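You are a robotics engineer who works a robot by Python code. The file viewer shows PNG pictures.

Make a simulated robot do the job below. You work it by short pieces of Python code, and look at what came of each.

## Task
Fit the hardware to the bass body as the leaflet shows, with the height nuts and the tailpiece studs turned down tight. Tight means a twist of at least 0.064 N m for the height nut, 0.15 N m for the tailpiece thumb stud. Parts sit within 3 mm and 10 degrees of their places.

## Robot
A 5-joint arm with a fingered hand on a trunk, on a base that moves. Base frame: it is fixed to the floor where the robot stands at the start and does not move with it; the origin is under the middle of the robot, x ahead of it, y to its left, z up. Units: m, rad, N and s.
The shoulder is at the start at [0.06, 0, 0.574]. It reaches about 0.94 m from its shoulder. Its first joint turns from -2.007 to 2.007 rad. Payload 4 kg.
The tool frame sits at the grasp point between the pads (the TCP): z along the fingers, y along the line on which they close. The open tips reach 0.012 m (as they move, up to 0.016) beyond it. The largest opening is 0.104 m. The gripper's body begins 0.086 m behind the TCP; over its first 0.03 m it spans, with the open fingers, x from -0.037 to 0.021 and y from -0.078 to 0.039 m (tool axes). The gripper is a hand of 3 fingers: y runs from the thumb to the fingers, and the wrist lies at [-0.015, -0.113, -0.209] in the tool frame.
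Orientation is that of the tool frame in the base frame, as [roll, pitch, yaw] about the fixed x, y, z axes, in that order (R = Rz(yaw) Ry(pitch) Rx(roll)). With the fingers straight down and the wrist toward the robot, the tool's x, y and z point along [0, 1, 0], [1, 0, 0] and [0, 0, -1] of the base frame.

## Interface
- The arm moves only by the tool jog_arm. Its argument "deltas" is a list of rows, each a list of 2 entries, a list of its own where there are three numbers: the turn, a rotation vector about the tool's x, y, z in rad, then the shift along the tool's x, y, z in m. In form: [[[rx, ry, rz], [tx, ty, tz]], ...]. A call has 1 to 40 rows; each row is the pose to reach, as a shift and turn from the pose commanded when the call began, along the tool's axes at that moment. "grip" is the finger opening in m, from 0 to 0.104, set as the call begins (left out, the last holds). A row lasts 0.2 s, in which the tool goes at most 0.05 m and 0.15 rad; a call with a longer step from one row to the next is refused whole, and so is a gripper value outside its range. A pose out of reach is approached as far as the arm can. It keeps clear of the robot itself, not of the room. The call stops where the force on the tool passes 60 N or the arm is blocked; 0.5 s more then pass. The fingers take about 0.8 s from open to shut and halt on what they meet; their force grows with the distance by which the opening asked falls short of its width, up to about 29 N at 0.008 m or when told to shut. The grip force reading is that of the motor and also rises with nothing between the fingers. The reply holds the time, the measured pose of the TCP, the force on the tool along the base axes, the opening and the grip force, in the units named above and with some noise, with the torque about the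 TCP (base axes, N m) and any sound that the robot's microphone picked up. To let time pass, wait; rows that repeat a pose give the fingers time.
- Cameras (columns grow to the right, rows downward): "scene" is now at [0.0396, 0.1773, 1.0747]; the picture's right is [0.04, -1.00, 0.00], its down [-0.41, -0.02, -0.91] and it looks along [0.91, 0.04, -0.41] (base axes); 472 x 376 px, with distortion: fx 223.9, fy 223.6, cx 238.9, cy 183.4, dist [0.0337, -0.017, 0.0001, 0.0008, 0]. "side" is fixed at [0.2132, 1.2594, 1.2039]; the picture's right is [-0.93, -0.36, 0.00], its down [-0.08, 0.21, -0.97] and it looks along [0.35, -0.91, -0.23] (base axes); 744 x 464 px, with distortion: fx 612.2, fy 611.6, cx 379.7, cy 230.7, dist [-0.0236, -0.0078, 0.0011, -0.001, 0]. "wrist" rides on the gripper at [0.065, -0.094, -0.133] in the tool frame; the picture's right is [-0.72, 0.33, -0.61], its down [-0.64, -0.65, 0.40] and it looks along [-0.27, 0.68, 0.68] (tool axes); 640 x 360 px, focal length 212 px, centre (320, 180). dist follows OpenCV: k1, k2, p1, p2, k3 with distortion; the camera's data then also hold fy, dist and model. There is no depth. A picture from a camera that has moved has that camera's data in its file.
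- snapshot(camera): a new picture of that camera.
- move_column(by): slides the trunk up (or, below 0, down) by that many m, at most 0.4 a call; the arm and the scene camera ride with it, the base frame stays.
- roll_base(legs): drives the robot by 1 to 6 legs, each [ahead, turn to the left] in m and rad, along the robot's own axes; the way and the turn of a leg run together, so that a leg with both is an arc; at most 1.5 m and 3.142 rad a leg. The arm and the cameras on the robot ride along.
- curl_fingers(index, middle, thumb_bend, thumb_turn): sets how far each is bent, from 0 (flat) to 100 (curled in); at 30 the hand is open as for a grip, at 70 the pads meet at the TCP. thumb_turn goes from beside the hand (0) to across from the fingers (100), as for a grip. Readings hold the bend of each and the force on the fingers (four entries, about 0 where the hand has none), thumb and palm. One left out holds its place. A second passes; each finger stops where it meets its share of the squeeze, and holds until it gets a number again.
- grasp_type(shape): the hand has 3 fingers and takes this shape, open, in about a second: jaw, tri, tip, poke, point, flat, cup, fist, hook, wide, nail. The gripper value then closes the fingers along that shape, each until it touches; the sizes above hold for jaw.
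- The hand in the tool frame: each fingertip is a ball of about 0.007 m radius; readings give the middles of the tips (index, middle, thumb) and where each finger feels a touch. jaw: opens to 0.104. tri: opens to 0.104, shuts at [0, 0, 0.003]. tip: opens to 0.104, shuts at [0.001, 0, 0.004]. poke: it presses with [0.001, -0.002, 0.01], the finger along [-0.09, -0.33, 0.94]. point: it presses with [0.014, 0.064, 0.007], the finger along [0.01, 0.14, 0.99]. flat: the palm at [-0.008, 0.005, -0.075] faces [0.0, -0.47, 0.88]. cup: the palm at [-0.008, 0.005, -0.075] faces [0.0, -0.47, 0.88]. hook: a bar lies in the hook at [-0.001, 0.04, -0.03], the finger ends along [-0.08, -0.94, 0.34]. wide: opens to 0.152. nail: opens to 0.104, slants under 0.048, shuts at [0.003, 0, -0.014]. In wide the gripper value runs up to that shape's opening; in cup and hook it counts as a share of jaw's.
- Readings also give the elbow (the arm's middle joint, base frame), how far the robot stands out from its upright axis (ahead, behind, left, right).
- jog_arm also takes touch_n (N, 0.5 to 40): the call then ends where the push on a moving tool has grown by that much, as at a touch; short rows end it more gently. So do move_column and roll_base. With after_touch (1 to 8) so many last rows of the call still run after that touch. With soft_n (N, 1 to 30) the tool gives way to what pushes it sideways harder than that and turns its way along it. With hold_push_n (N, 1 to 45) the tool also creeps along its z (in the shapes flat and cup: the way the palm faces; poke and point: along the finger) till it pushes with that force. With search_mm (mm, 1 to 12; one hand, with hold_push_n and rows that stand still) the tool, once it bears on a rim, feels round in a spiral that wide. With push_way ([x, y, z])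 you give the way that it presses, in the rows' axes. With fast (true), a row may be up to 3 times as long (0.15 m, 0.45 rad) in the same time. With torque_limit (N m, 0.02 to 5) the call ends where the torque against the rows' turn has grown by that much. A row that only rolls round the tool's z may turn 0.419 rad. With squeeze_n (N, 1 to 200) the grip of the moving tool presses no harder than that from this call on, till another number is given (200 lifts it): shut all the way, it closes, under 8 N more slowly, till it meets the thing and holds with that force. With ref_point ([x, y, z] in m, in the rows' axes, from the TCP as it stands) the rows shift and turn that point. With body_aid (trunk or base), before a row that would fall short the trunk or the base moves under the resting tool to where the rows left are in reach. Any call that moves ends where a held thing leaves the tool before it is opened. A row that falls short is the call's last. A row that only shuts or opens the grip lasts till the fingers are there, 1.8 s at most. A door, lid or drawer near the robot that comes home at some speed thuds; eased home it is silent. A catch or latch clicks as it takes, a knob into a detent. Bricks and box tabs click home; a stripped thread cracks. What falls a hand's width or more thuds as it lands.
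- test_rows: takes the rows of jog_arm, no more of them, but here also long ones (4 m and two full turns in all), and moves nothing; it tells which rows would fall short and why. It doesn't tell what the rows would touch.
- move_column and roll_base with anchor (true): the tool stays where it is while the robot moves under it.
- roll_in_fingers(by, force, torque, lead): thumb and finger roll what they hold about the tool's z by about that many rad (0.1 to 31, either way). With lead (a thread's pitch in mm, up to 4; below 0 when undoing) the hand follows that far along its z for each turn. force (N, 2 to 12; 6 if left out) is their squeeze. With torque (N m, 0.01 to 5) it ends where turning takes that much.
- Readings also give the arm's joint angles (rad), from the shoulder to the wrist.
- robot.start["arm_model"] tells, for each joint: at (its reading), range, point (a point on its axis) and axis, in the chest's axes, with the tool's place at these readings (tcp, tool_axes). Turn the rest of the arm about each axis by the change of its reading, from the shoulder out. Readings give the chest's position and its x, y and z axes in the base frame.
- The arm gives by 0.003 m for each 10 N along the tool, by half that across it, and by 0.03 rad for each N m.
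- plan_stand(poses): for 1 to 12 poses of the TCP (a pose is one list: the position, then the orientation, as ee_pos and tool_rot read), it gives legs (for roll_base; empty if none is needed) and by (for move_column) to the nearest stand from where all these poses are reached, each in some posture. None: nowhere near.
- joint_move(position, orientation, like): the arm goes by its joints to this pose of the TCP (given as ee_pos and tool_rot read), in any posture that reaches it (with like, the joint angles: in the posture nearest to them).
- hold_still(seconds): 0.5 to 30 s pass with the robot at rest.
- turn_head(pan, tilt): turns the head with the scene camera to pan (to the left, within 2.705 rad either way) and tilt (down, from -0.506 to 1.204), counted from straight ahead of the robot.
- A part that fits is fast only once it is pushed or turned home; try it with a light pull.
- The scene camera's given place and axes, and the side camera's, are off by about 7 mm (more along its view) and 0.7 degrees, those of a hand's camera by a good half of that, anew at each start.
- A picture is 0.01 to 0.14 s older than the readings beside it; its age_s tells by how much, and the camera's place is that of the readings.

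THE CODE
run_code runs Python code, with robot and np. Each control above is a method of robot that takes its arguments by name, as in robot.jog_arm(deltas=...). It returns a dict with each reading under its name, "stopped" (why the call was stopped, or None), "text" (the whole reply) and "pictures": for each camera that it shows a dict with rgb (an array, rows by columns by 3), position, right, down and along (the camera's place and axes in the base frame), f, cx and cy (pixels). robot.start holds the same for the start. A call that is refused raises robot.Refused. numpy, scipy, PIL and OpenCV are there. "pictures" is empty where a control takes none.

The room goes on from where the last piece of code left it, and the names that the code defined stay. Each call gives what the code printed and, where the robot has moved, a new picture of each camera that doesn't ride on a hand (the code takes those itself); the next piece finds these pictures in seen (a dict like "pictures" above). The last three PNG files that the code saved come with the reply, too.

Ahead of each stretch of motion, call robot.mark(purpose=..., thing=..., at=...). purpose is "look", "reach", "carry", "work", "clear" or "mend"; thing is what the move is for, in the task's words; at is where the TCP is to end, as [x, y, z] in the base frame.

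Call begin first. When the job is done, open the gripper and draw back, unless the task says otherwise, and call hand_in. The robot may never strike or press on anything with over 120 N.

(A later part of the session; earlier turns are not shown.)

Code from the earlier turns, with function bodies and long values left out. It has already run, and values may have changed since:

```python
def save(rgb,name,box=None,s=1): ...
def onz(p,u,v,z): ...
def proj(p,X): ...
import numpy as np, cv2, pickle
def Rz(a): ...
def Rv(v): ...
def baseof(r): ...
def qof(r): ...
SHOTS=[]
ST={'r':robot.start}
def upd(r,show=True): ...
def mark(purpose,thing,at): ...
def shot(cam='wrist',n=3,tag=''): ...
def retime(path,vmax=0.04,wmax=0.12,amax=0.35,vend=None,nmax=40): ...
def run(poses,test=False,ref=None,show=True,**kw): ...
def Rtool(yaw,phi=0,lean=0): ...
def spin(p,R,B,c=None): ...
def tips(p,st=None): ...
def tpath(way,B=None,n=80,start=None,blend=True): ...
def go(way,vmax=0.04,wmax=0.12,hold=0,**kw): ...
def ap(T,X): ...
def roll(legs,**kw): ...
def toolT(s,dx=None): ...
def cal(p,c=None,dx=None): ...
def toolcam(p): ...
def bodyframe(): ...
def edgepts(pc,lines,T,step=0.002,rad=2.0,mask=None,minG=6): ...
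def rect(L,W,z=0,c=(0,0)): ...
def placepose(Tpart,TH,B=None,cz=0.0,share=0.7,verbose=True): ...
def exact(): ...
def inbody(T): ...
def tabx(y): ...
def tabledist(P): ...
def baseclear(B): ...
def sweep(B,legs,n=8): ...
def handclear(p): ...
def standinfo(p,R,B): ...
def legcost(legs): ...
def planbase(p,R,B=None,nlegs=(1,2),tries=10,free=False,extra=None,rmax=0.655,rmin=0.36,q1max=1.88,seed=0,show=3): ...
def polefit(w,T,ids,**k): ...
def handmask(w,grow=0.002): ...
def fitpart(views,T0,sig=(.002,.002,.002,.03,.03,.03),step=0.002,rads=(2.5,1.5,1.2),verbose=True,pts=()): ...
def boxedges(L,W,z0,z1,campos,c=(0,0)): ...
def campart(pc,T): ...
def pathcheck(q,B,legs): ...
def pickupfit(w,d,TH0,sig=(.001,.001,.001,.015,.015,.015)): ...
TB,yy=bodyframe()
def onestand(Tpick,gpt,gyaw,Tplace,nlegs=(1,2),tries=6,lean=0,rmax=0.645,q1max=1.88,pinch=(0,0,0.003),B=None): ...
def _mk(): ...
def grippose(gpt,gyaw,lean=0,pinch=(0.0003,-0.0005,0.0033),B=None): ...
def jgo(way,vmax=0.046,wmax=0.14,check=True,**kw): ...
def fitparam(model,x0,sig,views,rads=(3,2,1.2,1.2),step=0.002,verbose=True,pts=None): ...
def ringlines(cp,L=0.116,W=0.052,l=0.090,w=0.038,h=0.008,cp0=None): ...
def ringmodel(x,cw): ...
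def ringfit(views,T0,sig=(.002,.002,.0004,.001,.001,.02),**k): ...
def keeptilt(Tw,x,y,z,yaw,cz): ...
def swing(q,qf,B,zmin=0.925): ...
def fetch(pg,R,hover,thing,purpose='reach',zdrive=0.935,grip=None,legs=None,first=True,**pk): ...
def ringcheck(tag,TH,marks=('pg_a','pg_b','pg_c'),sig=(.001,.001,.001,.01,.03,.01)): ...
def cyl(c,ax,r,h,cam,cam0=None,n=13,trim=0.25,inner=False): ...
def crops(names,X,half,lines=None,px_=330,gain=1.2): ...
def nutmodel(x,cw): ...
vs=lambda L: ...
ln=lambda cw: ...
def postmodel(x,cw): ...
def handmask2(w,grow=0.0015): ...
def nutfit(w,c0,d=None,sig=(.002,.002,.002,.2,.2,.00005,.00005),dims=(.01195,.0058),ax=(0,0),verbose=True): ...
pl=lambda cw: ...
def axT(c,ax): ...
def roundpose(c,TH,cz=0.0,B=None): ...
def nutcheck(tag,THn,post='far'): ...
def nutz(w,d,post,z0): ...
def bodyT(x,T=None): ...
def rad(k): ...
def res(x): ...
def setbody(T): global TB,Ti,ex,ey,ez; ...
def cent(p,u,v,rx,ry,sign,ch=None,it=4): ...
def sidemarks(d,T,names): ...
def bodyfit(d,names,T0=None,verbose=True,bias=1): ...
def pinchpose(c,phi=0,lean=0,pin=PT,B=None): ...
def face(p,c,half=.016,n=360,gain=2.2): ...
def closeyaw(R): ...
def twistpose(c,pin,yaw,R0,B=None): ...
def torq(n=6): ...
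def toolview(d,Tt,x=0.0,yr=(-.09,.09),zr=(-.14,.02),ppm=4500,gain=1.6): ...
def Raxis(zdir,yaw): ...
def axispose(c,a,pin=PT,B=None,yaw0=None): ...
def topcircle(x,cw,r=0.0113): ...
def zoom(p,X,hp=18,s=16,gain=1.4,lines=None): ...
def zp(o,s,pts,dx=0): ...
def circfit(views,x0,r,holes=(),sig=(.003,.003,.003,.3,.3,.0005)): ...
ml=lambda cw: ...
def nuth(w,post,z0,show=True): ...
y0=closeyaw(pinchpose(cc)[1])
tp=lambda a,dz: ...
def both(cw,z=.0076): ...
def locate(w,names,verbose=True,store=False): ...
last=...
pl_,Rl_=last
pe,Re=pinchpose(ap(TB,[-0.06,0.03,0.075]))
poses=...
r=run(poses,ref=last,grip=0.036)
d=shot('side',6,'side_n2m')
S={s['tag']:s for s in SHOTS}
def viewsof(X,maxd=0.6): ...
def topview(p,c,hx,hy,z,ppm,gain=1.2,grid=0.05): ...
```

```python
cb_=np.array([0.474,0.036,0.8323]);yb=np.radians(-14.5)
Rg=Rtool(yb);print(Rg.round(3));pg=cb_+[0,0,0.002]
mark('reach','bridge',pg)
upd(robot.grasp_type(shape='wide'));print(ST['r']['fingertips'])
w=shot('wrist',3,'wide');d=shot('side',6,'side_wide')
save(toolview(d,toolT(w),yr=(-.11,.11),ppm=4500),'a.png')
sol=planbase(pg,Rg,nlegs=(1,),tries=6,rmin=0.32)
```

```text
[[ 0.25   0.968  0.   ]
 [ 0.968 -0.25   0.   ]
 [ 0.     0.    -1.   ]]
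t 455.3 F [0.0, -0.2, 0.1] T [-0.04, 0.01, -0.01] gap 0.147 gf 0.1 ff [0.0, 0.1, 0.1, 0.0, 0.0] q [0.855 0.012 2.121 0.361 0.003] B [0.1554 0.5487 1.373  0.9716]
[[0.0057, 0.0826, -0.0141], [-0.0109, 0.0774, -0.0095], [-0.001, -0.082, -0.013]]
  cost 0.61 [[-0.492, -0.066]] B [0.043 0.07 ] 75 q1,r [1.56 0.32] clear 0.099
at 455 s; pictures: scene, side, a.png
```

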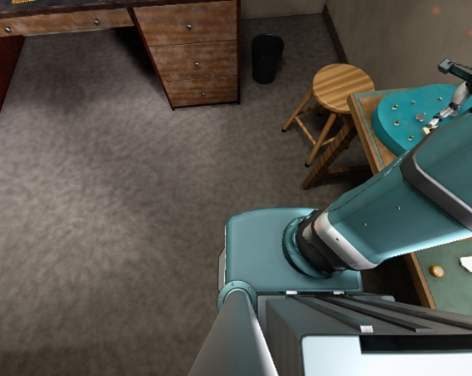

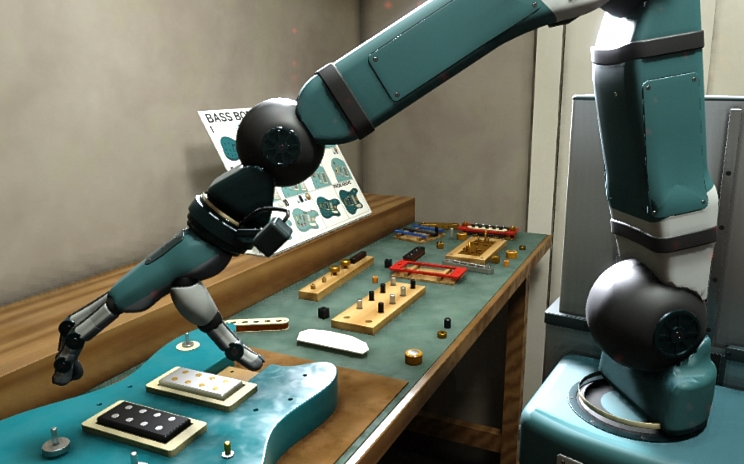

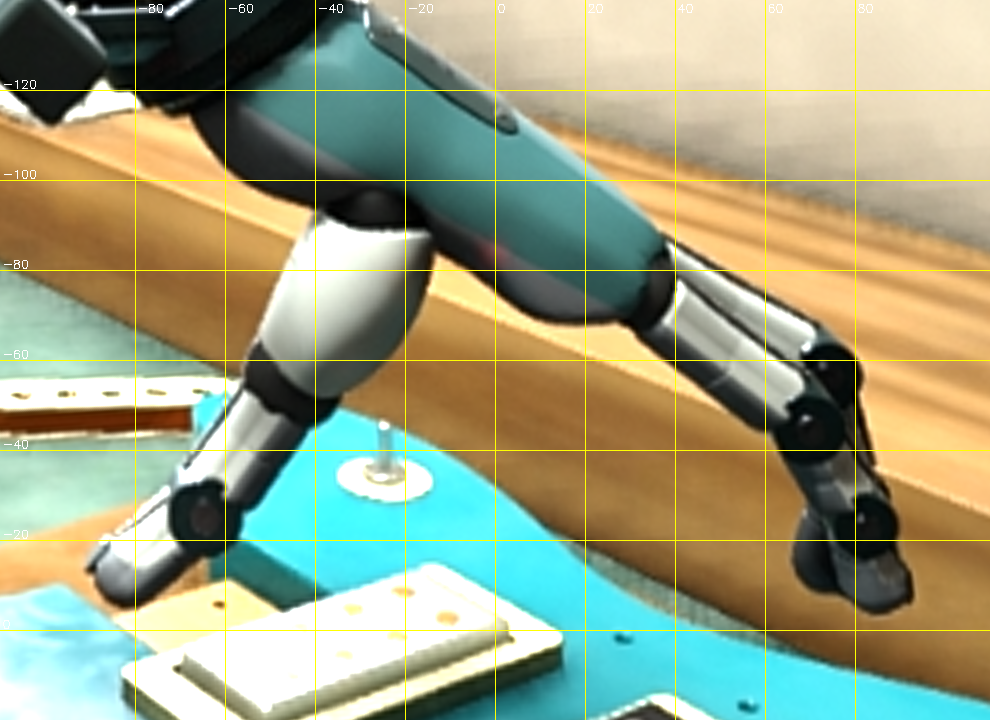

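```python
seen_=set()
for s in SHOTS:
    st=s['state']
    if 'bend' in st and s['cam']=='wrist':
        k=(st.get('shape'),tuple(st['bend']))
        if k not in seen_ and st['grip_force']<1: seen_.add(k);print(s['tag'],k,st['finger_gap'],(np.array(st['fingertips'])*1e3).round(0).tolist())
print({k:v for k,v in robot.start.items() if k not in('pictures','text','arm_model')})
save(np.hstack([toolview(S['side_n1m'],toolT(S['n1m']),ppm=4200),toolview(S['side_bp9'],toolT(S['bp9']),ppm=4200)]),'a.png')
```

```text
('jaw', (30.0, 30.0, 30.0, 97.0)) 0.1037 [[6.0, 58.0, 3.0], [-10.0, 59.0, 4.0], [0.0, -59.0, 2.0]]
bp2 ('tip', (31.0, 92.0, 30.0, 97.0)) 0.0986 [[1.0, 58.0, 3.0], [-9.0, -5.0, -45.0], [0.0, -59.0, 2.0]]
bp3 ('tip', (32.0, 93.0, 32.0, 97.0)) 0.0967 [[1.0, 54.0, 3.0], [-10.0, -4.0, -46.0], [0.0, -57.0, 3.0]]
bp10 ('tip', (32.0, 93.0, 33.0, 97.0)) 0.0951 [[0.0, 56.0, 4.0], [-9.0, -4.0, -47.0], [0.0, -57.0, 2.0]]
cp1 ('tip', (51.0, 93.0, 52.0, 100.0)) 0.0475 [[-0.0, 31.0, 3.0], [-9.0, -4.0, -47.0], [1.0, -31.0, 3.0]]
cp2 ('tip', (52.0, 93.0, 52.0, 100.0)) 0.0466 [[-0.0, 30.0, 4.0], [-9.0, -4.0, -47.0], [0.0, -31.0, 3.0]]
cp8 ('tip', (51.0, 93.0, 51.0, 100.0)) 0.0474 [[-1.0, 31.0, 4.0], [-9.0, -2.0, -49.0], [-0.0, -32.0, 3.0]]
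rb1 ('tip', (44.0, 93.0, 46.0, 100.0)) 0.0654 [[-0.0, 40.0, 4.0], [-9.0, -2.0, -49.0], [-0.0, -41.0, 2.0]]
rb2 ('tip', (45.0, 93.0, 45.0, 100.0)) 0.0643 [[0.0, 39.0, 4.0], [-9.0, -2.0, -49.0], [-0.0, -40.0, 4.0]]
rb11 ('tip', (44.0, 93.0, 45.0, 100.0)) 0.0687 [[0.0, 40.0, 4.0], [-9.0, -4.0, -47.0], [1.0, -42.0, 4.0]]
ra7 ('tip', (58.0, 94.0, 57.0, 100.0)) 0.0328 [[0.0, 23.0, 5.0], [-10.0, -4.0, -48.0], [1.0, -24.0, 2.0]]
ra8 ('tip', (56.0, 93.0, 55.0, 100.0)) 0.0381 [[0.0, 25.0, 3.0], [-9.0, -3.0, -47.0], [-1.0, -26.0, 3.0]]
ra9 ('tip', (52.0, 93.0, 53.0, 100.0)) 0.0433 [[-0.0, 30.0, 4.0], [-9.0, -3.0, -46.0], [0.0, -31.0, 3.0]]
n1a ('nail', (69.0, 93.0, 49.0, 100.0)) 0.0345 [[2.0, 24.0, -14.0], [-9.0, -3.0, -46.0], [2.0, -26.0, -15.0]]
n1b ('nail', (70.0, 93.0, 50.0, 100.0)) 0.0316 [[2.0, 22.0, -15.0], [-9.0, -3.0, -46.0], [1.0, -23.0, -16.0]]
n1j ('nail', (71.0, 95.0, 50.0, 100.0)) 0.0244 [[9.0, 20.0, -14.0], [-10.0, -3.0, -52.0], [-3.0, -20.0, -14.0]]
n1k ('nail', (65.0, 93.0, 42.0, 100.0)) 0.0412 [[2.0, 27.0, -14.0], [-9.0, -4.0, -47.0], [3.0, -28.0, -16.0]]
n1m ('tip', (32.0, 93.0, 34.0, 98.0)) 0.0961 [[0.0, 57.0, 3.0], [-9.0, -4.0, -47.0], [1.0, -58.0, 3.0]]
n1n ('tip', (58.0, 93.0, 58.0, 100.0)) 0.0301 [[0.0, 22.0, 4.0], [-8.0, -4.0, -46.0], [-0.0, -23.0, 3.0]]
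n1q ('tip', (58.0, 93.0, 57.0, 100.0)) 0.0341 [[-0.0, 23.0, 5.0], [-10.0, -4.0, -47.0], [0.0, -24.0, 2.0]]
n2a ('tip', (56.0, 93.0, 57.0, 100.0)) 0.0349 [[1.0, 24.0, 5.0], [-9.0, -4.0, -48.0], [0.0, -24.0, 3.0]]
n2h ('tip', (59.0, 93.0, 62.0, 100.0)) 0.0262 [[7.0, 20.0, 4.0], [-9.0, -3.0, -47.0], [-7.0, -19.0, 3.0]]
n2i ('tip', (57.0, 94.0, 59.0, 100.0)) 0.0305 [[0.0, 23.0, 4.0], [-9.0, -3.0, -48.0], [0.0, -20.0, 2.0]]
n2j ('tip', (56.0, 93.0, 56.0, 100.0)) 0.0355 [[0.0, 24.0, 4.0], [-9.0, -4.0, -48.0], [-0.0, -24.0, 3.0]]
wide ('wide', (15.0, 20.0, 0.0, 100.0)) 0.147 [[6.0, 83.0, -14.0], [-11.0, 77.0, -10.0], [-1.0, -82.0, -13.0]]
{'stopped': None, 't': 0.0, 'ee_pos': [0.1757, 0.377, 1.0213], 'tool_rot': [2.643, -0.038, 2.784], 'contact_force': [-0.2, -0.5, 0.6], 'torque': [0.02, 0.05, -0.01], 'finger_gap': 0.1037, 'grip_force': 0.2, 'shape': 'jaw', 'bend': [30.0, 30.0, 30.0, 97.0], 'finger forces': [0.0, 0.0, 0.0, 0.0, 0.1, 0.0], 'fingertips': [[0.0059, 0.0581, 0.0028], [-0.0105, 0.0586, 0.0041], [0.0005, -0.0587, 0.0021]], 'joint angles': [-1.232, -0.311, 0.0, 1.239, 0.0, 1.068, 0.042], 'elbow': [0.0363, -0.0648, 0.9106], 'trunk travel left (down, up)': [-0.087, 0.903], 'robot x, y, heading': [-0.0008, -0.0001, 0.002], 'stands out': [0.286, 0.286, 0.44, 0.326], 'chest position': [-0.0001, -0.0, 0.5726], 'chest axes': [[1.0, 0.0, 0.0], [0.0, 1.0, -0.0001], [0.0, 0.0001, 1.0]], 'head pan, tilt': [0.044, 0.422]}
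at 455 s; pictures: a.png
```

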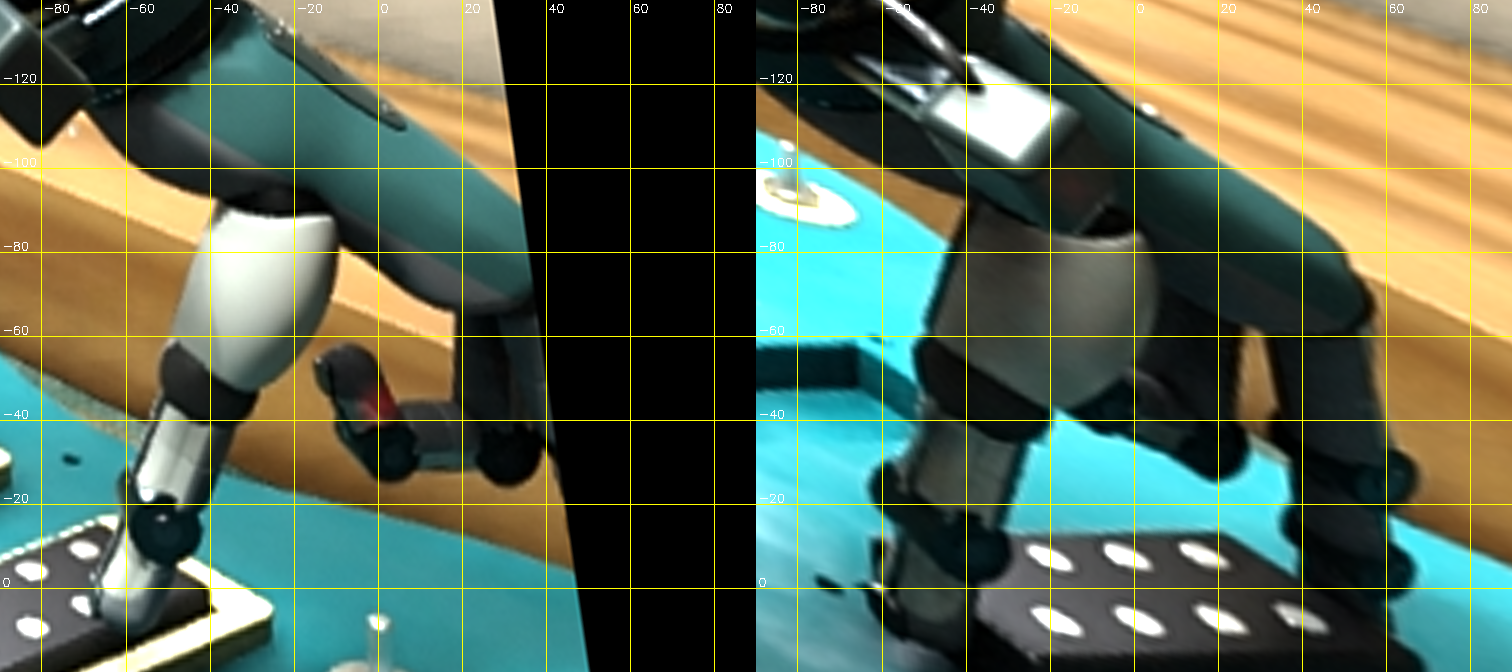

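```python
r=upd(robot.curl_fingers(index=9,middle=9,thumb_bend=34,thumb_turn=100));print(r['bend'],r['fingertips'])
w=shot('wrist',3,'wide2');d=shot('side',6,'side_wide2')
save(toolview(d,toolT(w),yr=(-.11,.13),ppm=4500),'a.png');save(w['rgb'],'b.png',None,2)
```

```text
t 456.6 F [0.2, 0.1, 0.1] T [-0.01, 0.02, -0.01] gap 0.1244 gf 0.1 ff [0.0, 0.0, 0.0, 0.0, 0.1] q [0.855 0.012 2.121 0.361 0.003] B [0.1554 0.5487 1.373  0.9716]
   >> mean force: [-0.07, 0.06, -0.04]
[15.0, 21.0, 33.0, 98.0] [[0.0101, 0.0808, -0.0113], [-0.0112, 0.0752, -0.0044], [0.0029, -0.0581, 0.0017]]
at 457 s; pictures: scene, side, a.png, b.png
```

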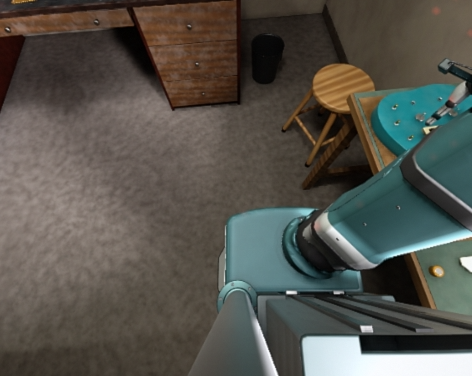

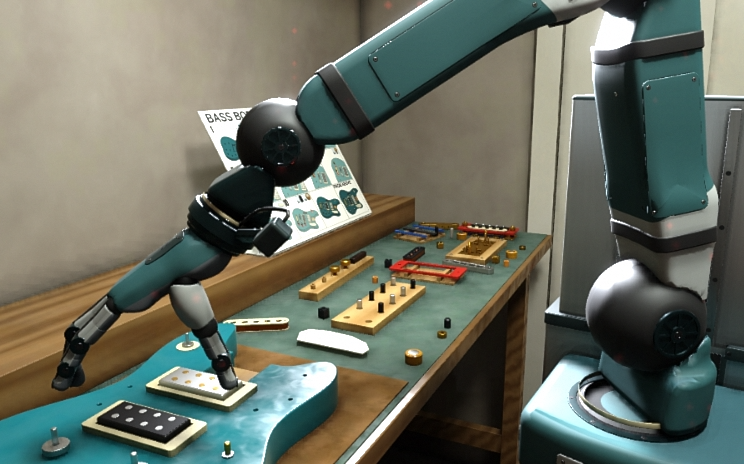

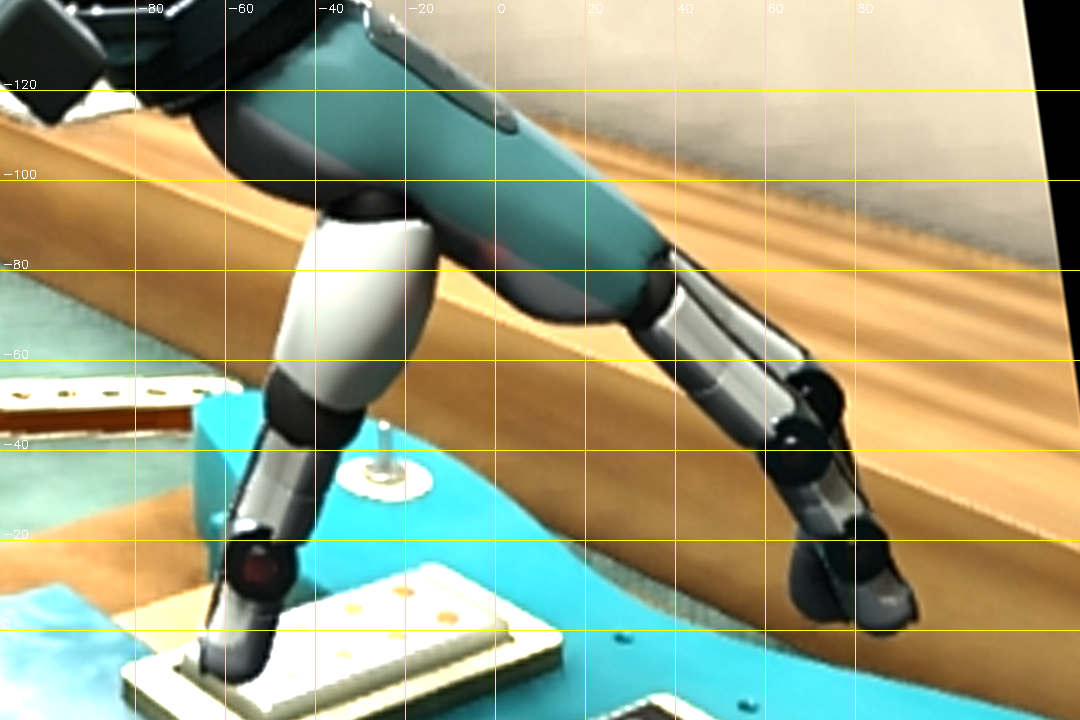

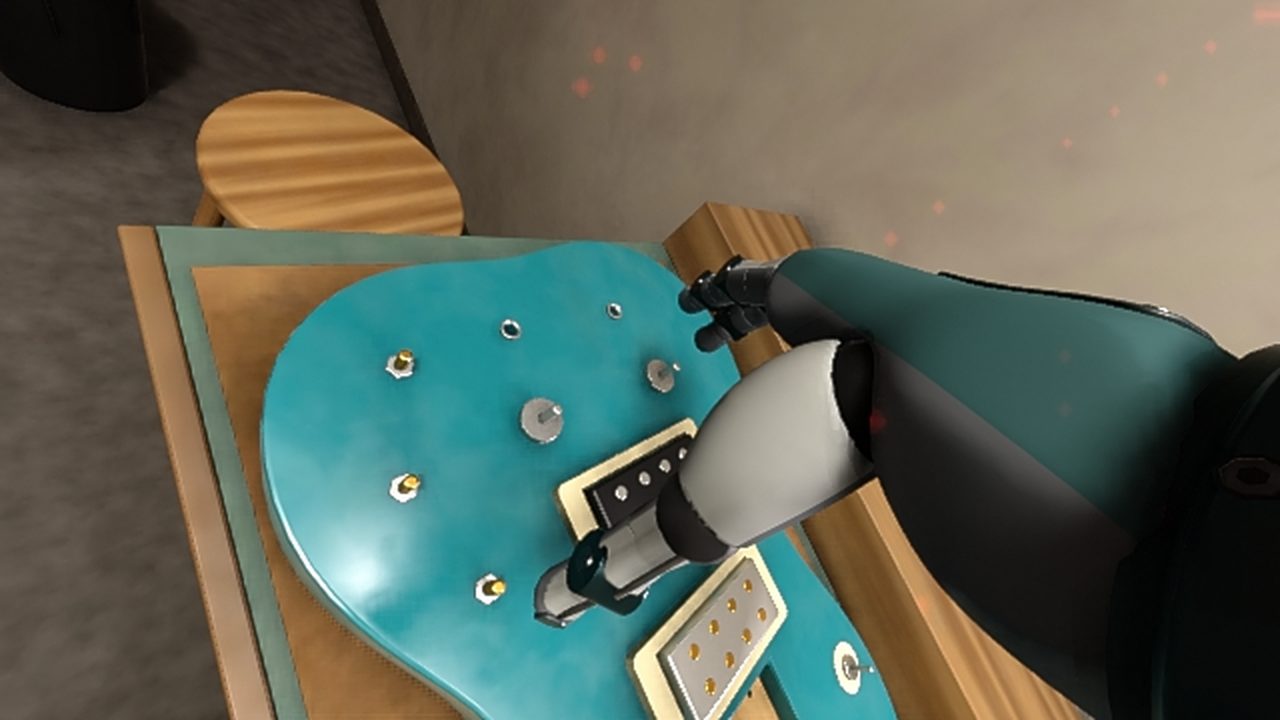

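```python
print(Rtool(0,0,0.1).round(3))
def Rbridge(yaw,lean=np.radians(5.8),phi=0): return Rtool(yaw)@Rv([0,phi,0])@Rv([lean,0,0])
Rg=Rbridge(yb);print((Rg@[0,1,0]).round(3))
if (Rg@[0,1,0])[2]>0:
    def Rbridge(yaw,lean=np.radians(5.8),phi=0): return Rtool(yaw)@Rv([0,phi,0])@Rv([-lean,0,0])
    Rg=Rbridge(yb)
PB=np.array([0.002,0.016,-0.0055]) # bridge top centre in the tool frame
pg=cb_-Rg@PB
legs=planbase(pg,Rg,nlegs=(1,),tries=6,rmin=0.33)[0]
print(pathcheck(qof(ST['r']),baseof(ST['r']),legs))
mark('reach','bridge',pg)
roll(legs)
B=baseof(ST['r']);ph,Rh,_=spin(pg+[0,0,0.05],Rg,B)
r=jgo([(ph,Rh)],grip=0.152);print(r['shape'],r['fingertips'])
w=shot('wrist',5,'br1');d=shot('side',6,'side_br1');save(w['rgb'],'a.png',(120,60,520,360),4)
```

```text
[[ 0.     0.995  0.1  ]
 [ 1.     0.     0.   ]
 [ 0.     0.1   -0.995]]
[ 0.963 -0.249 -0.101]
  cost 0.61 [[-0.494, -0.088]] B [0.037 0.069] 74 q1,r [1.54 0.33] clear 0.099
(np.float64(0.2381357671057579), array([[0.5655, 0.804 , 0.9441],
       [0.5578, 0.752 , 0.9441],
       [0.5496, 0.7001, 0.9441],
       [0.541 , 0.6482, 0.9441],
       [0.532 , 0.5965, 0.9441],
       [0.5225, 0.5448, 0.9441],
       [0.5125, 0.4932, 0.9441],
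       [0.5021, 0.4417, 0.9441],
       [0.4912, 0.3903, 0.9441],
       [0.4799, 0.3389, 0.9441]]))
t 459.6 F [0.3, -0.5, -0.3] T [0.02, 0.01, -0.01] gap 0.128 gf 0.0 ff [0.0, 0.1, 0.0, 0.0, 0.0] q [0.855 0.012 2.119 0.363 0.003] B [0.0389 0.0687 1.2892 0.972 ]
   base err mm [ 1.6538 -0.648 ] deg 0.2257631320398375 tcp [0.48   0.3399 0.9445]
   path clear 0.207 min z 0.878
t 462.3 F [0.5, -0.2, -0.1] T [-0.02, -0.02, 0.0] gap 0.1513 gf 0.0 ff [0.0, 0.1, 0.1, 0.1, 0.0] q [ 1.539 -0.01   2.327  0.284  0.005] B [0.0389 0.0684 1.2892 0.972 ]
   at [0.4569 0.0387 0.8788] err mm [-0.6659  0.5119  0.324 ] deg [ 0.2064  0.1255 -0.1294]
wide [[0.0059, 0.0831, -0.0149], [-0.0108, 0.0835, -0.0132], [0.0003, -0.0826, -0.0143]]
at 462 s; pictures: scene, side, a.png
```

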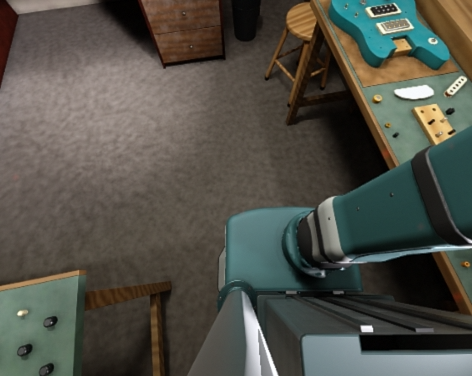

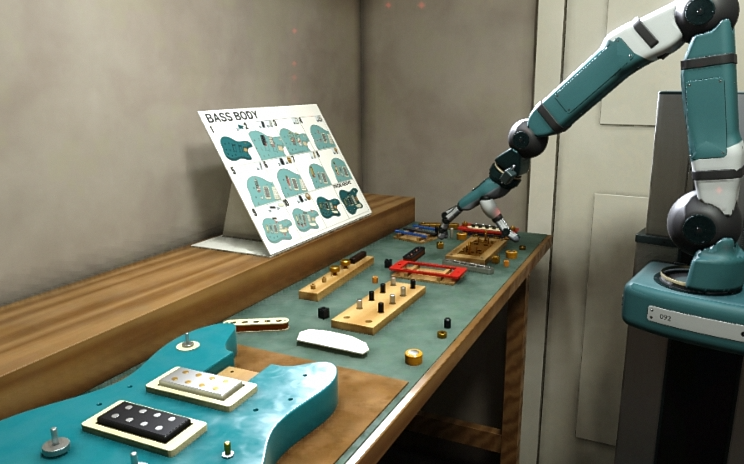

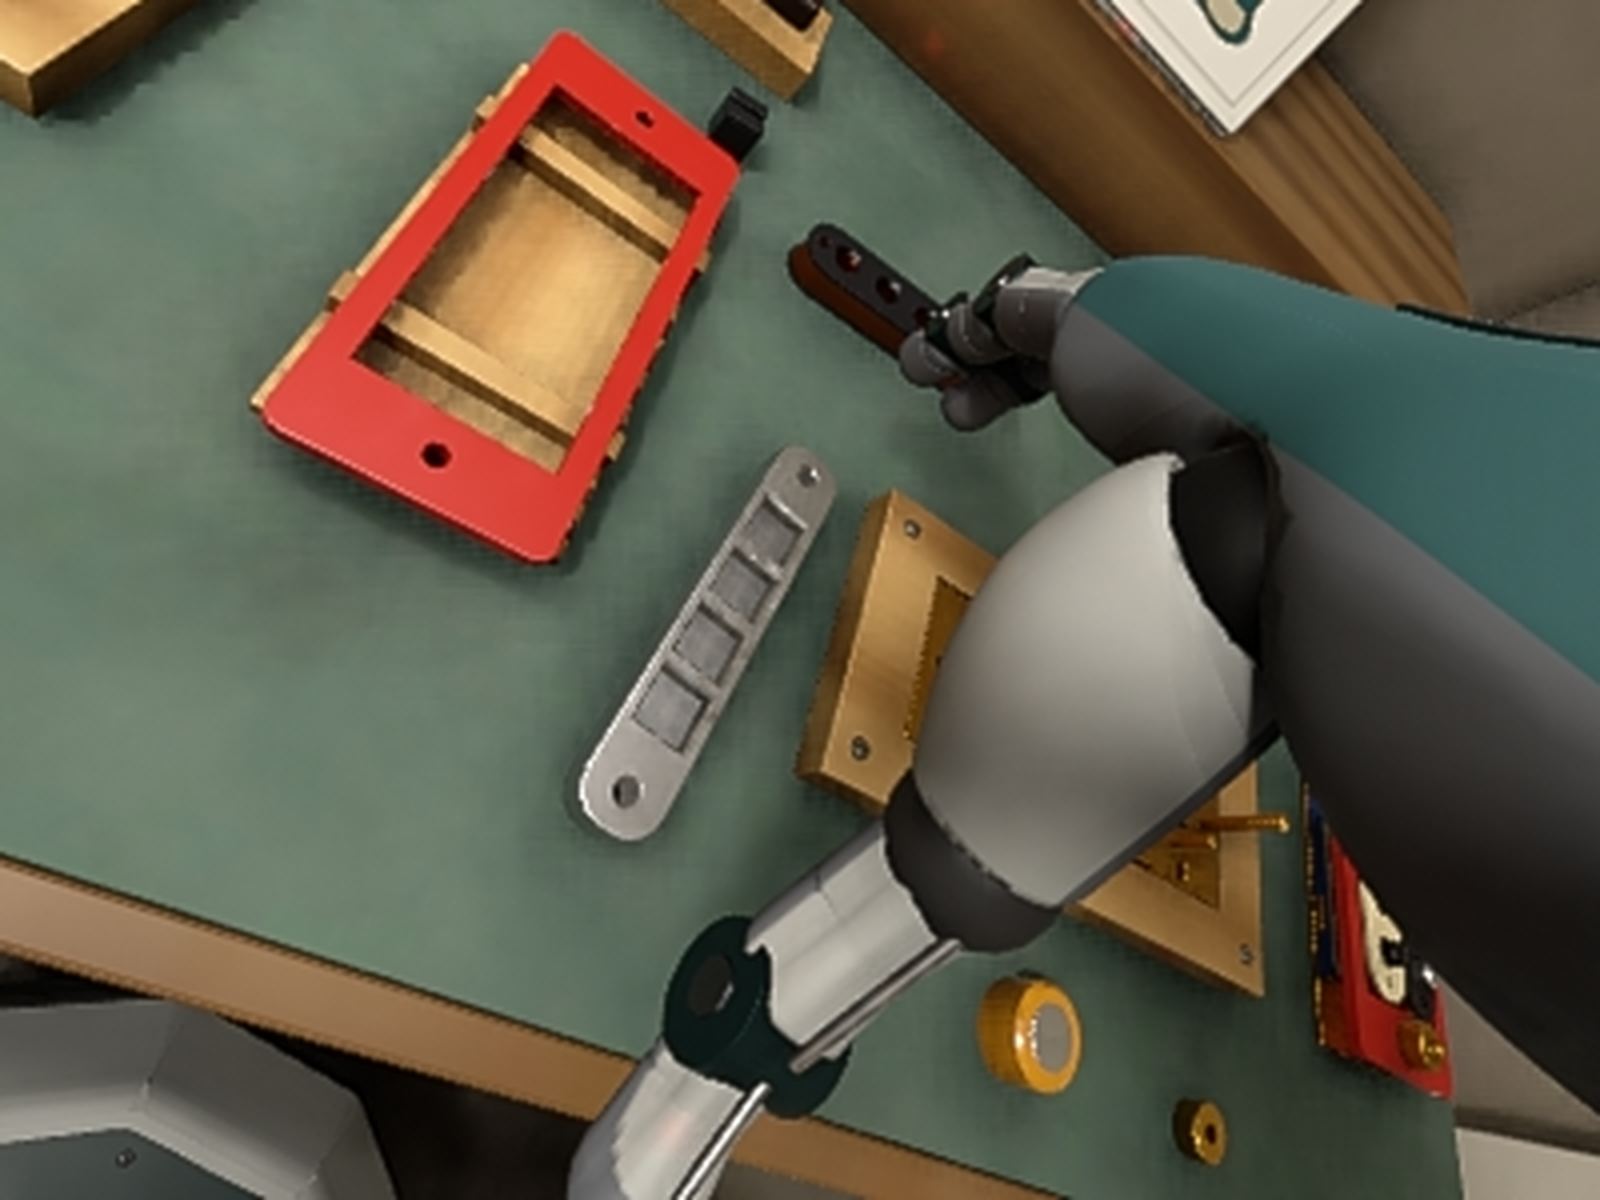

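```python
def stadium(L,W,z=0,n=9):
    r=W/2;h=L/2-r;t=np.linspace(-np.pi/2,np.pi/2,n)
    a=np.c_[h+r*np.cos(t),r*np.sin(t),np.full(n,z)];b=a*[-1,-1,1]
    return [a,np.array([a[-1],b[0]]),b,np.array([b[-1],a[0]])]
def ring2(c,r,z=0,n=17): t=np.linspace(0,2*np.pi,n);return np.c_[c[0]+r*np.cos(t),c[1]+r*np.sin(t),np.full(n,z)]
def sq(c,a,b,z=0):
    P=np.array([[-a,-b],[a,-b],[a,b],[-a,b],[-a,-b]])/2+c;P=np.c_[P,np.full(5,z)];return [np.array([P[i]+(P[i+1]-P[i])*.15,P[i]+(P[i+1]-P[i])*.85]) for i in range(4)]
def Tz(x): T=np.eye(4);T[:3,:3]=Rz(x[3]);T[:3,3]=x[:3];return T
hn=zp((120,60),4,[(625,792)])[0];hf=zp((120,60),4,[(808,475)])[0]
for z in [.829,.831,.833]:
    a,b=onz(cal(w),*hn,z),onz(cal(w),*hf,z);print(z,a,b,np.linalg.norm(a-b),np.degrees(np.arctan2(*(b-a)[1::-1])))
a,b=onz(cal(w),*hn,.832),onz(cal(w),*hf,.832);c=(a+b)/2;yb=np.arctan2(*(b-a)[1::-1])
def partview(p,T,hx,hy,ppm=9000,gain=1.2,z=0,grid=.01):
    """view onto the part's plane: right = part x, up = part y"""
    pc=cal(p);xs=-hx+np.arange(int(2*hx*ppm))/ppm;ys=hy-np.arange(int(2*hy*ppm))/ppm;X,Y=np.meshgrid(xs,ys)
    uv=proj(pc,ap(T,np.c_[X.ravel(),Y.ravel(),np.full(X.size,z)])).reshape(*X.shape,2).astype(np.float32)
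    im=np.clip(cv2.remap(np.asarray(p['rgb'],np.float32),uv[...,0],uv[...,1],cv2.INTER_CUBIC)*gain,0,255).astype(np.uint8).copy()
    if grid:
        for x in np.arange(np.ceil(-hx/grid),hx/grid)*grid:
            for y in np.arange(np.ceil(-hy/grid),hy/grid)*grid: cv2.drawMarker(im,(int(round((x+hx)*ppm)),int(round((hy-y)*ppm))),(255,0,255),cv2.MARKER_CROSS,7 if abs(x)+abs(y)>1e-9 else 17)
    return im
save(partview(w,Tz([*c,yb]),.075,.03,10000),'a.png')
```

```text
0.829 [0.431  0.0449 0.829 ] [0.5303 0.0181 0.829 ] 0.1028619002324296 -15.102500821447991
0.831 [0.4307 0.0457 0.831 ] [0.5289 0.0192 0.831 ] 0.10175709636162968 -15.102500821447991
0.833 [0.4303 0.0465 0.833 ] [0.5275 0.0203 0.833 ] 0.10065229249082977 -15.102500821447991
at 462 s; pictures: a.png
```

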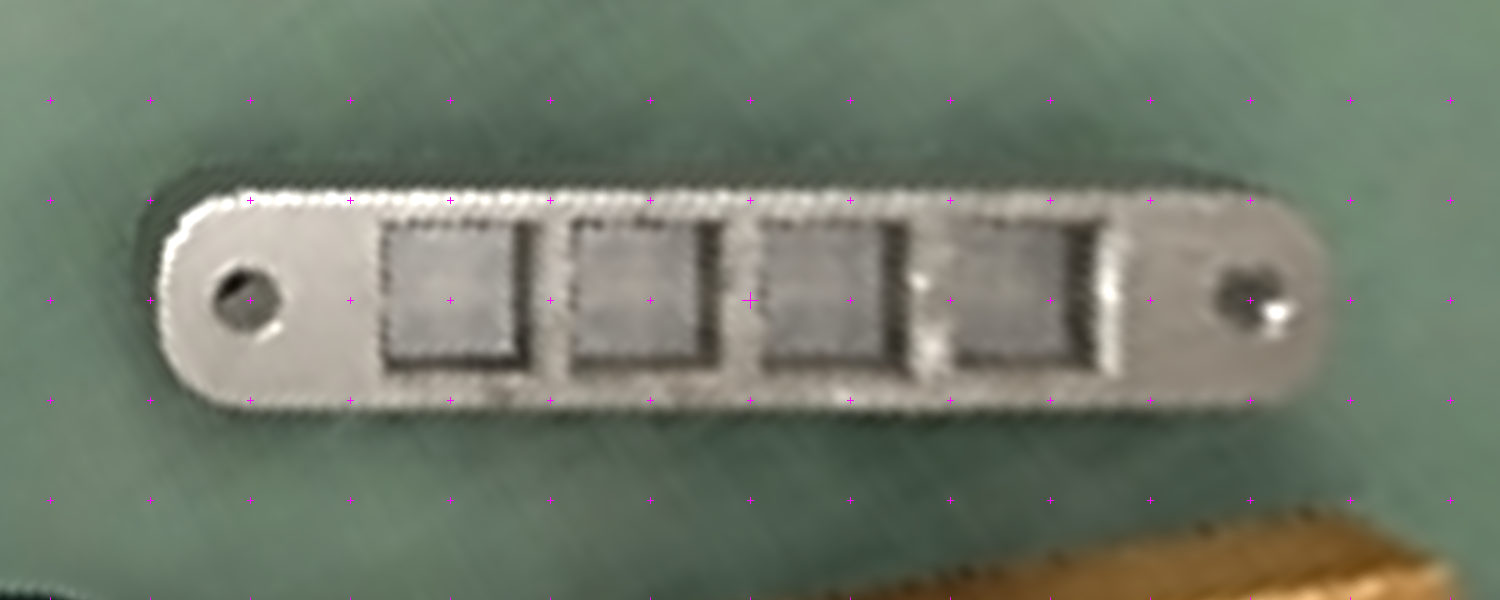

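```python
a,b=onz(cal(w),*hn,.8326),onz(cal(w),*hf,.8326);Tbr=Tz([*((a+b)/2),yb]);Tbr[:3,3]-=Tbr[:3,0]*0.0003;print(Tbr[:3,3])
B=baseof(ST['r'])
FM=np.array([-0.0025,0.0833,-0.0140])
cf=ap(Tbr,[0.0642+0.0018,0,0]);cf[2]=0.8203+0.0097
R0_=Rbridge(yb+np.radians(2.0),np.radians(6.6))
pg,Rg,ph_=twistpose(cf,FM,yb+np.radians(2.0),R0_);print(np.degrees(ph_),pg,'thumb end',pg+Rg@[0.0025,-0.046,0.003]-[0,0,.8203],ap(np.linalg.inv(Tbr),pg+Rg@[0.0025,-0.046,0.003]))
mark('reach','bridge',pg)
r=go([(pg+[0,0,0.02],Rg),(pg,Rg)],vmax=0.018)
w=shot('wrist',4,'br2');print([(ap(np.linalg.inv(Tbr),x)*1e3).round(1) for x in tips(w)])
save(partview(w,Tbr,.09,.03,8000),'a.png')
```

```text
[0.4788 0.0333 0.8326]
-0.7470873399985275 [0.4609 0.0375 0.8256] thumb end [0.4166 0.0503 0.0076] [-0.0645  0.0002 -0.0047]
t 464.6 F [-0.7, -0.6, -0.4] T [0.0, -0.02, 0.02] gap 0.1513 gf 0.0 ff [0.1, 0.0, 0.0, 0.0, 0.0] q [ 1.541  0.129  2.354  0.124 -0.031] B [0.0388 0.0684 1.2892 0.972 ]
   at [0.4619 0.0356 0.8245] err mm [ 0.9975 -1.8746 -1.1079] deg [-0.1878 -0.0999  0.0969]
[array([67. ,  7. , -2.7]), array([67.9, -9.7, -4.2]), array([-97.4,  -4.6,  15.4])]
at 465 s; pictures: scene, side, a.png
```

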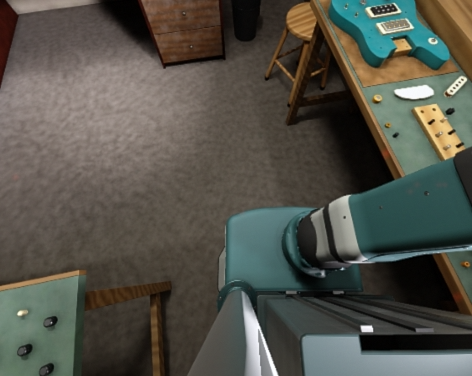

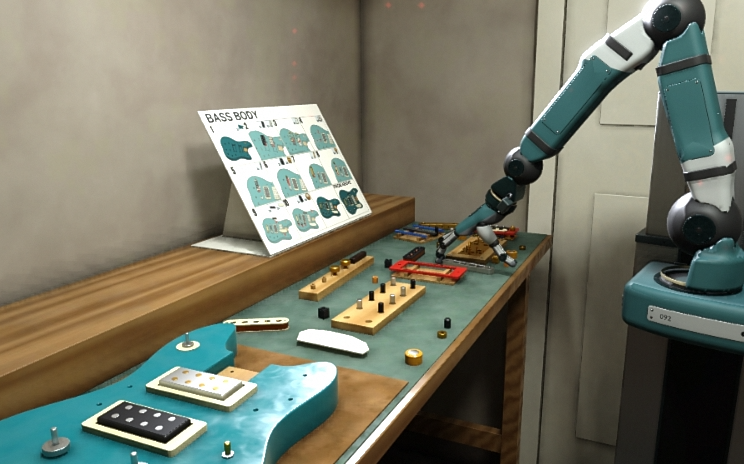

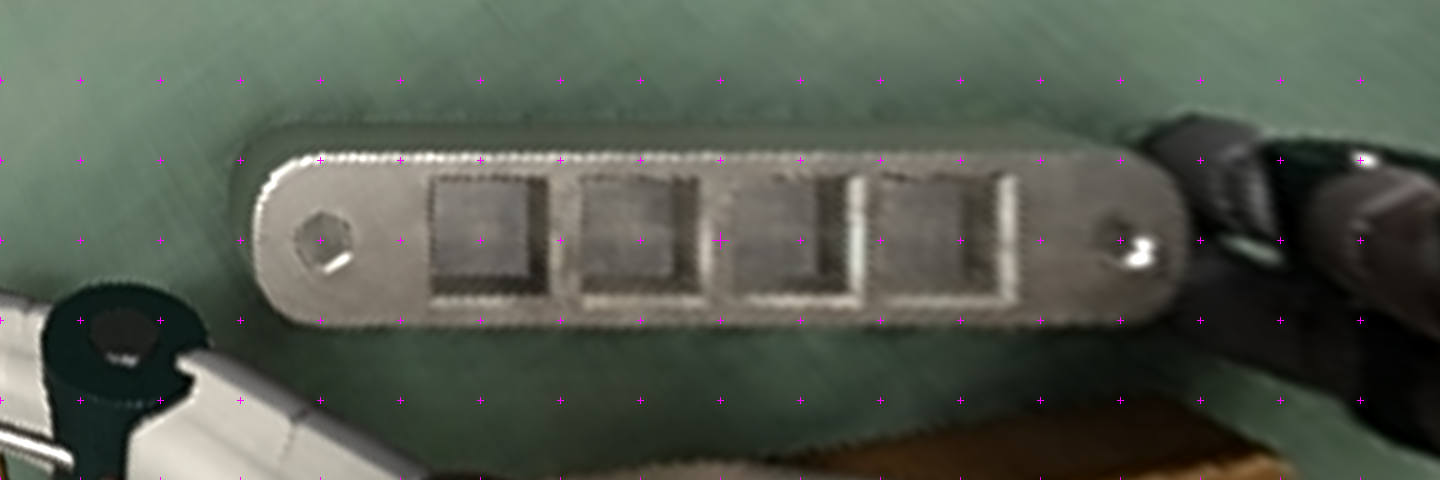

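```python
cf=ap(Tbr,[0.0642+0.0015,0,0]);cf[2]=0.8203+0.0097
pg,Rg,ph_=twistpose(cf,FM,yb+np.radians(2.0),Rbridge(yb+np.radians(2.0),np.radians(8.0)))
print('thumb end',pg+Rg@[0.0025,-0.046,0.003]-[0,0,.8203])
r=run([(pg,Rg)],ref=exact(),squeeze_n=10)
r=upd(robot.curl_fingers(thumb_bend=55));print(r['bend'],r['fingertips'])
w=shot('wrist',4,'br3');print([(ap(np.linalg.inv(Tbr),x)*1e3).round(1) for x in tips(w)])
save(partview(w,Tbr,.09,.03,8000),'a.png')
```

```text
thumb end [0.4163 0.0504 0.0108]
t 465.3 F [0.0, -0.2, 0.0] T [-0.02, 0.06, -0.04] gap 0.1513 gf 0.0 ff [0.0, 0.0, 0.0, 0.1, 0.1] q [ 1.539  0.124  2.339  0.173 -0.028] B [0.0387 0.0684 1.2892 0.972 ]
   err mm [-1.4136 -1.4144  1.1004] rot deg [-0.1068 -0.0368  0.0668]
t 466.5 F [0.3, 0.4, -0.8] T [-0.01, 0.0, -0.01] gap 0.1231 gf 0.0 ff [0.0, 0.1, 0.1, 0.0, 0.1] q [ 1.539  0.124  2.339  0.173 -0.028] B [0.0388 0.0684 1.2892 0.972 ]
   >> mean force: [0.04, -0.13, -0.24]
[14.0, 16.0, 33.0, 100.0] [[0.0059, 0.0831, -0.0149], [-0.0108, 0.0835, -0.0132], [-0.0118, -0.0536, 0.0019]]
[array([64.3,  7.2, -1.1]), array([65.1, -9.5, -2.6]), array([-72.6, -15.7,   1.6])]
at 466 s; pictures: scene, side, a.png
```

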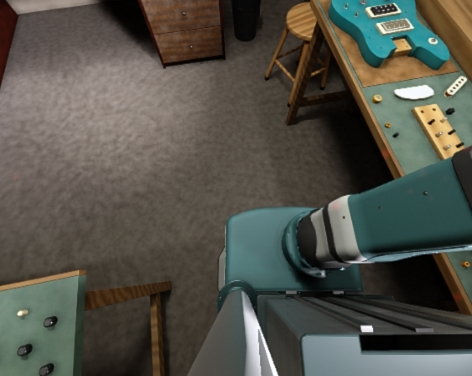

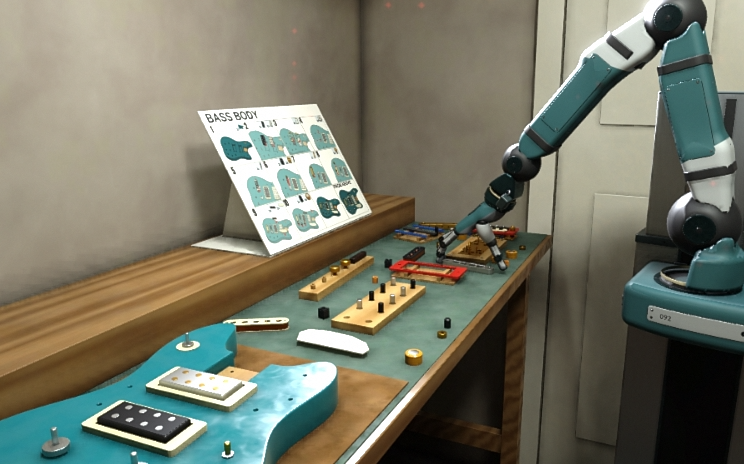

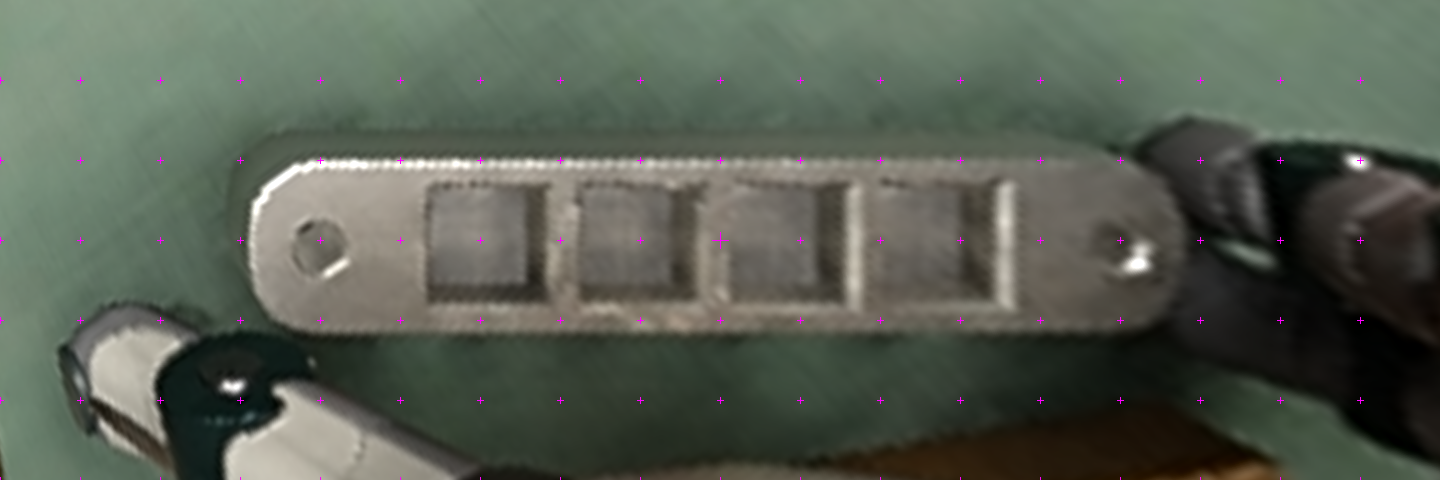

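```python
w=shot('wrist',2,'br3b')
save(partview(w,Tbr,.09,.03,8000),'a.png')
```

```text
at 466 s; pictures: a.png
```

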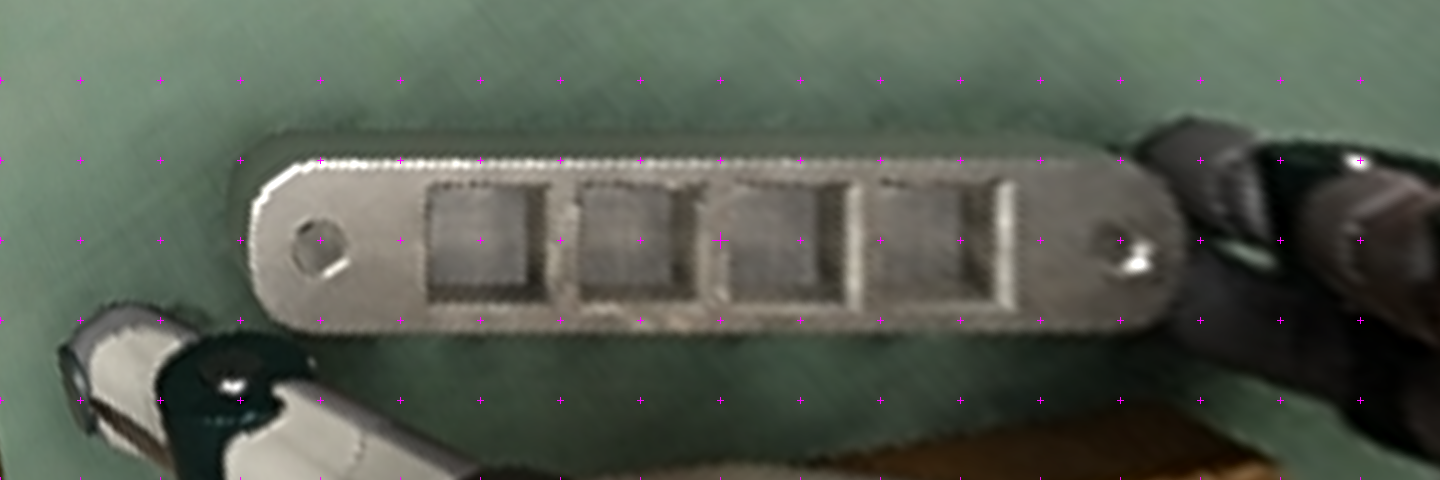

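```python
r=upd(robot.curl_fingers(thumb_bend=35,thumb_turn=100));print(r['bend'],r['fingertips'])
p0,R0=exact();f0=p0+R0@FM
Rn=R0@Rv([np.radians(0.4),0,0]);print((Rn@[0,1,0])[2],(R0@[0,1,0])[2])
pn=f0+[0,0,-0.0010]+Tbr[:3,0]*0.0006-Rn@FM
if abs(r['fingertips'][2][0]-0.002)<0.003:
    r=run([(pn,Rn)],ref=(p0,R0))
    r=upd(robot.curl_fingers(thumb_bend=55,thumb_turn=100));print(r['bend'],r['fingertips'])
w=shot('wrist',4,'br4');print([(ap(np.linalg.inv(Tbr),x)*1e3).round(1) for x in tips(w)])
save(partview(w,Tbr,.09,.03,8000),'a.png')
```

```text
t 467.8 F [0.2, 0.2, 0.1] T [0.06, 0.0, 0.01] gap 0.1259 gf 0.2 ff [0.1, 0.0, 0.1, 0.0, 0.0] q [ 1.539  0.124  2.339  0.173 -0.028] B [0.0388 0.0684 1.2892 0.972 ]
   >> mean force: [-0.02, -0.15, 0.19]
[14.0, 16.0, 32.0, 100.0] [[0.0059, 0.0831, -0.0149], [-0.0108, 0.0835, -0.0132], [-0.0053, -0.0573, 0.002]]
-0.146029959480117 -0.1391206383273383
[array([64.3,  7.2, -1. ]), array([65.1, -9.5, -2.5]), array([-76.6,  -9.3,   1.9])]
at 468 s; pictures: scene, side, a.png
```

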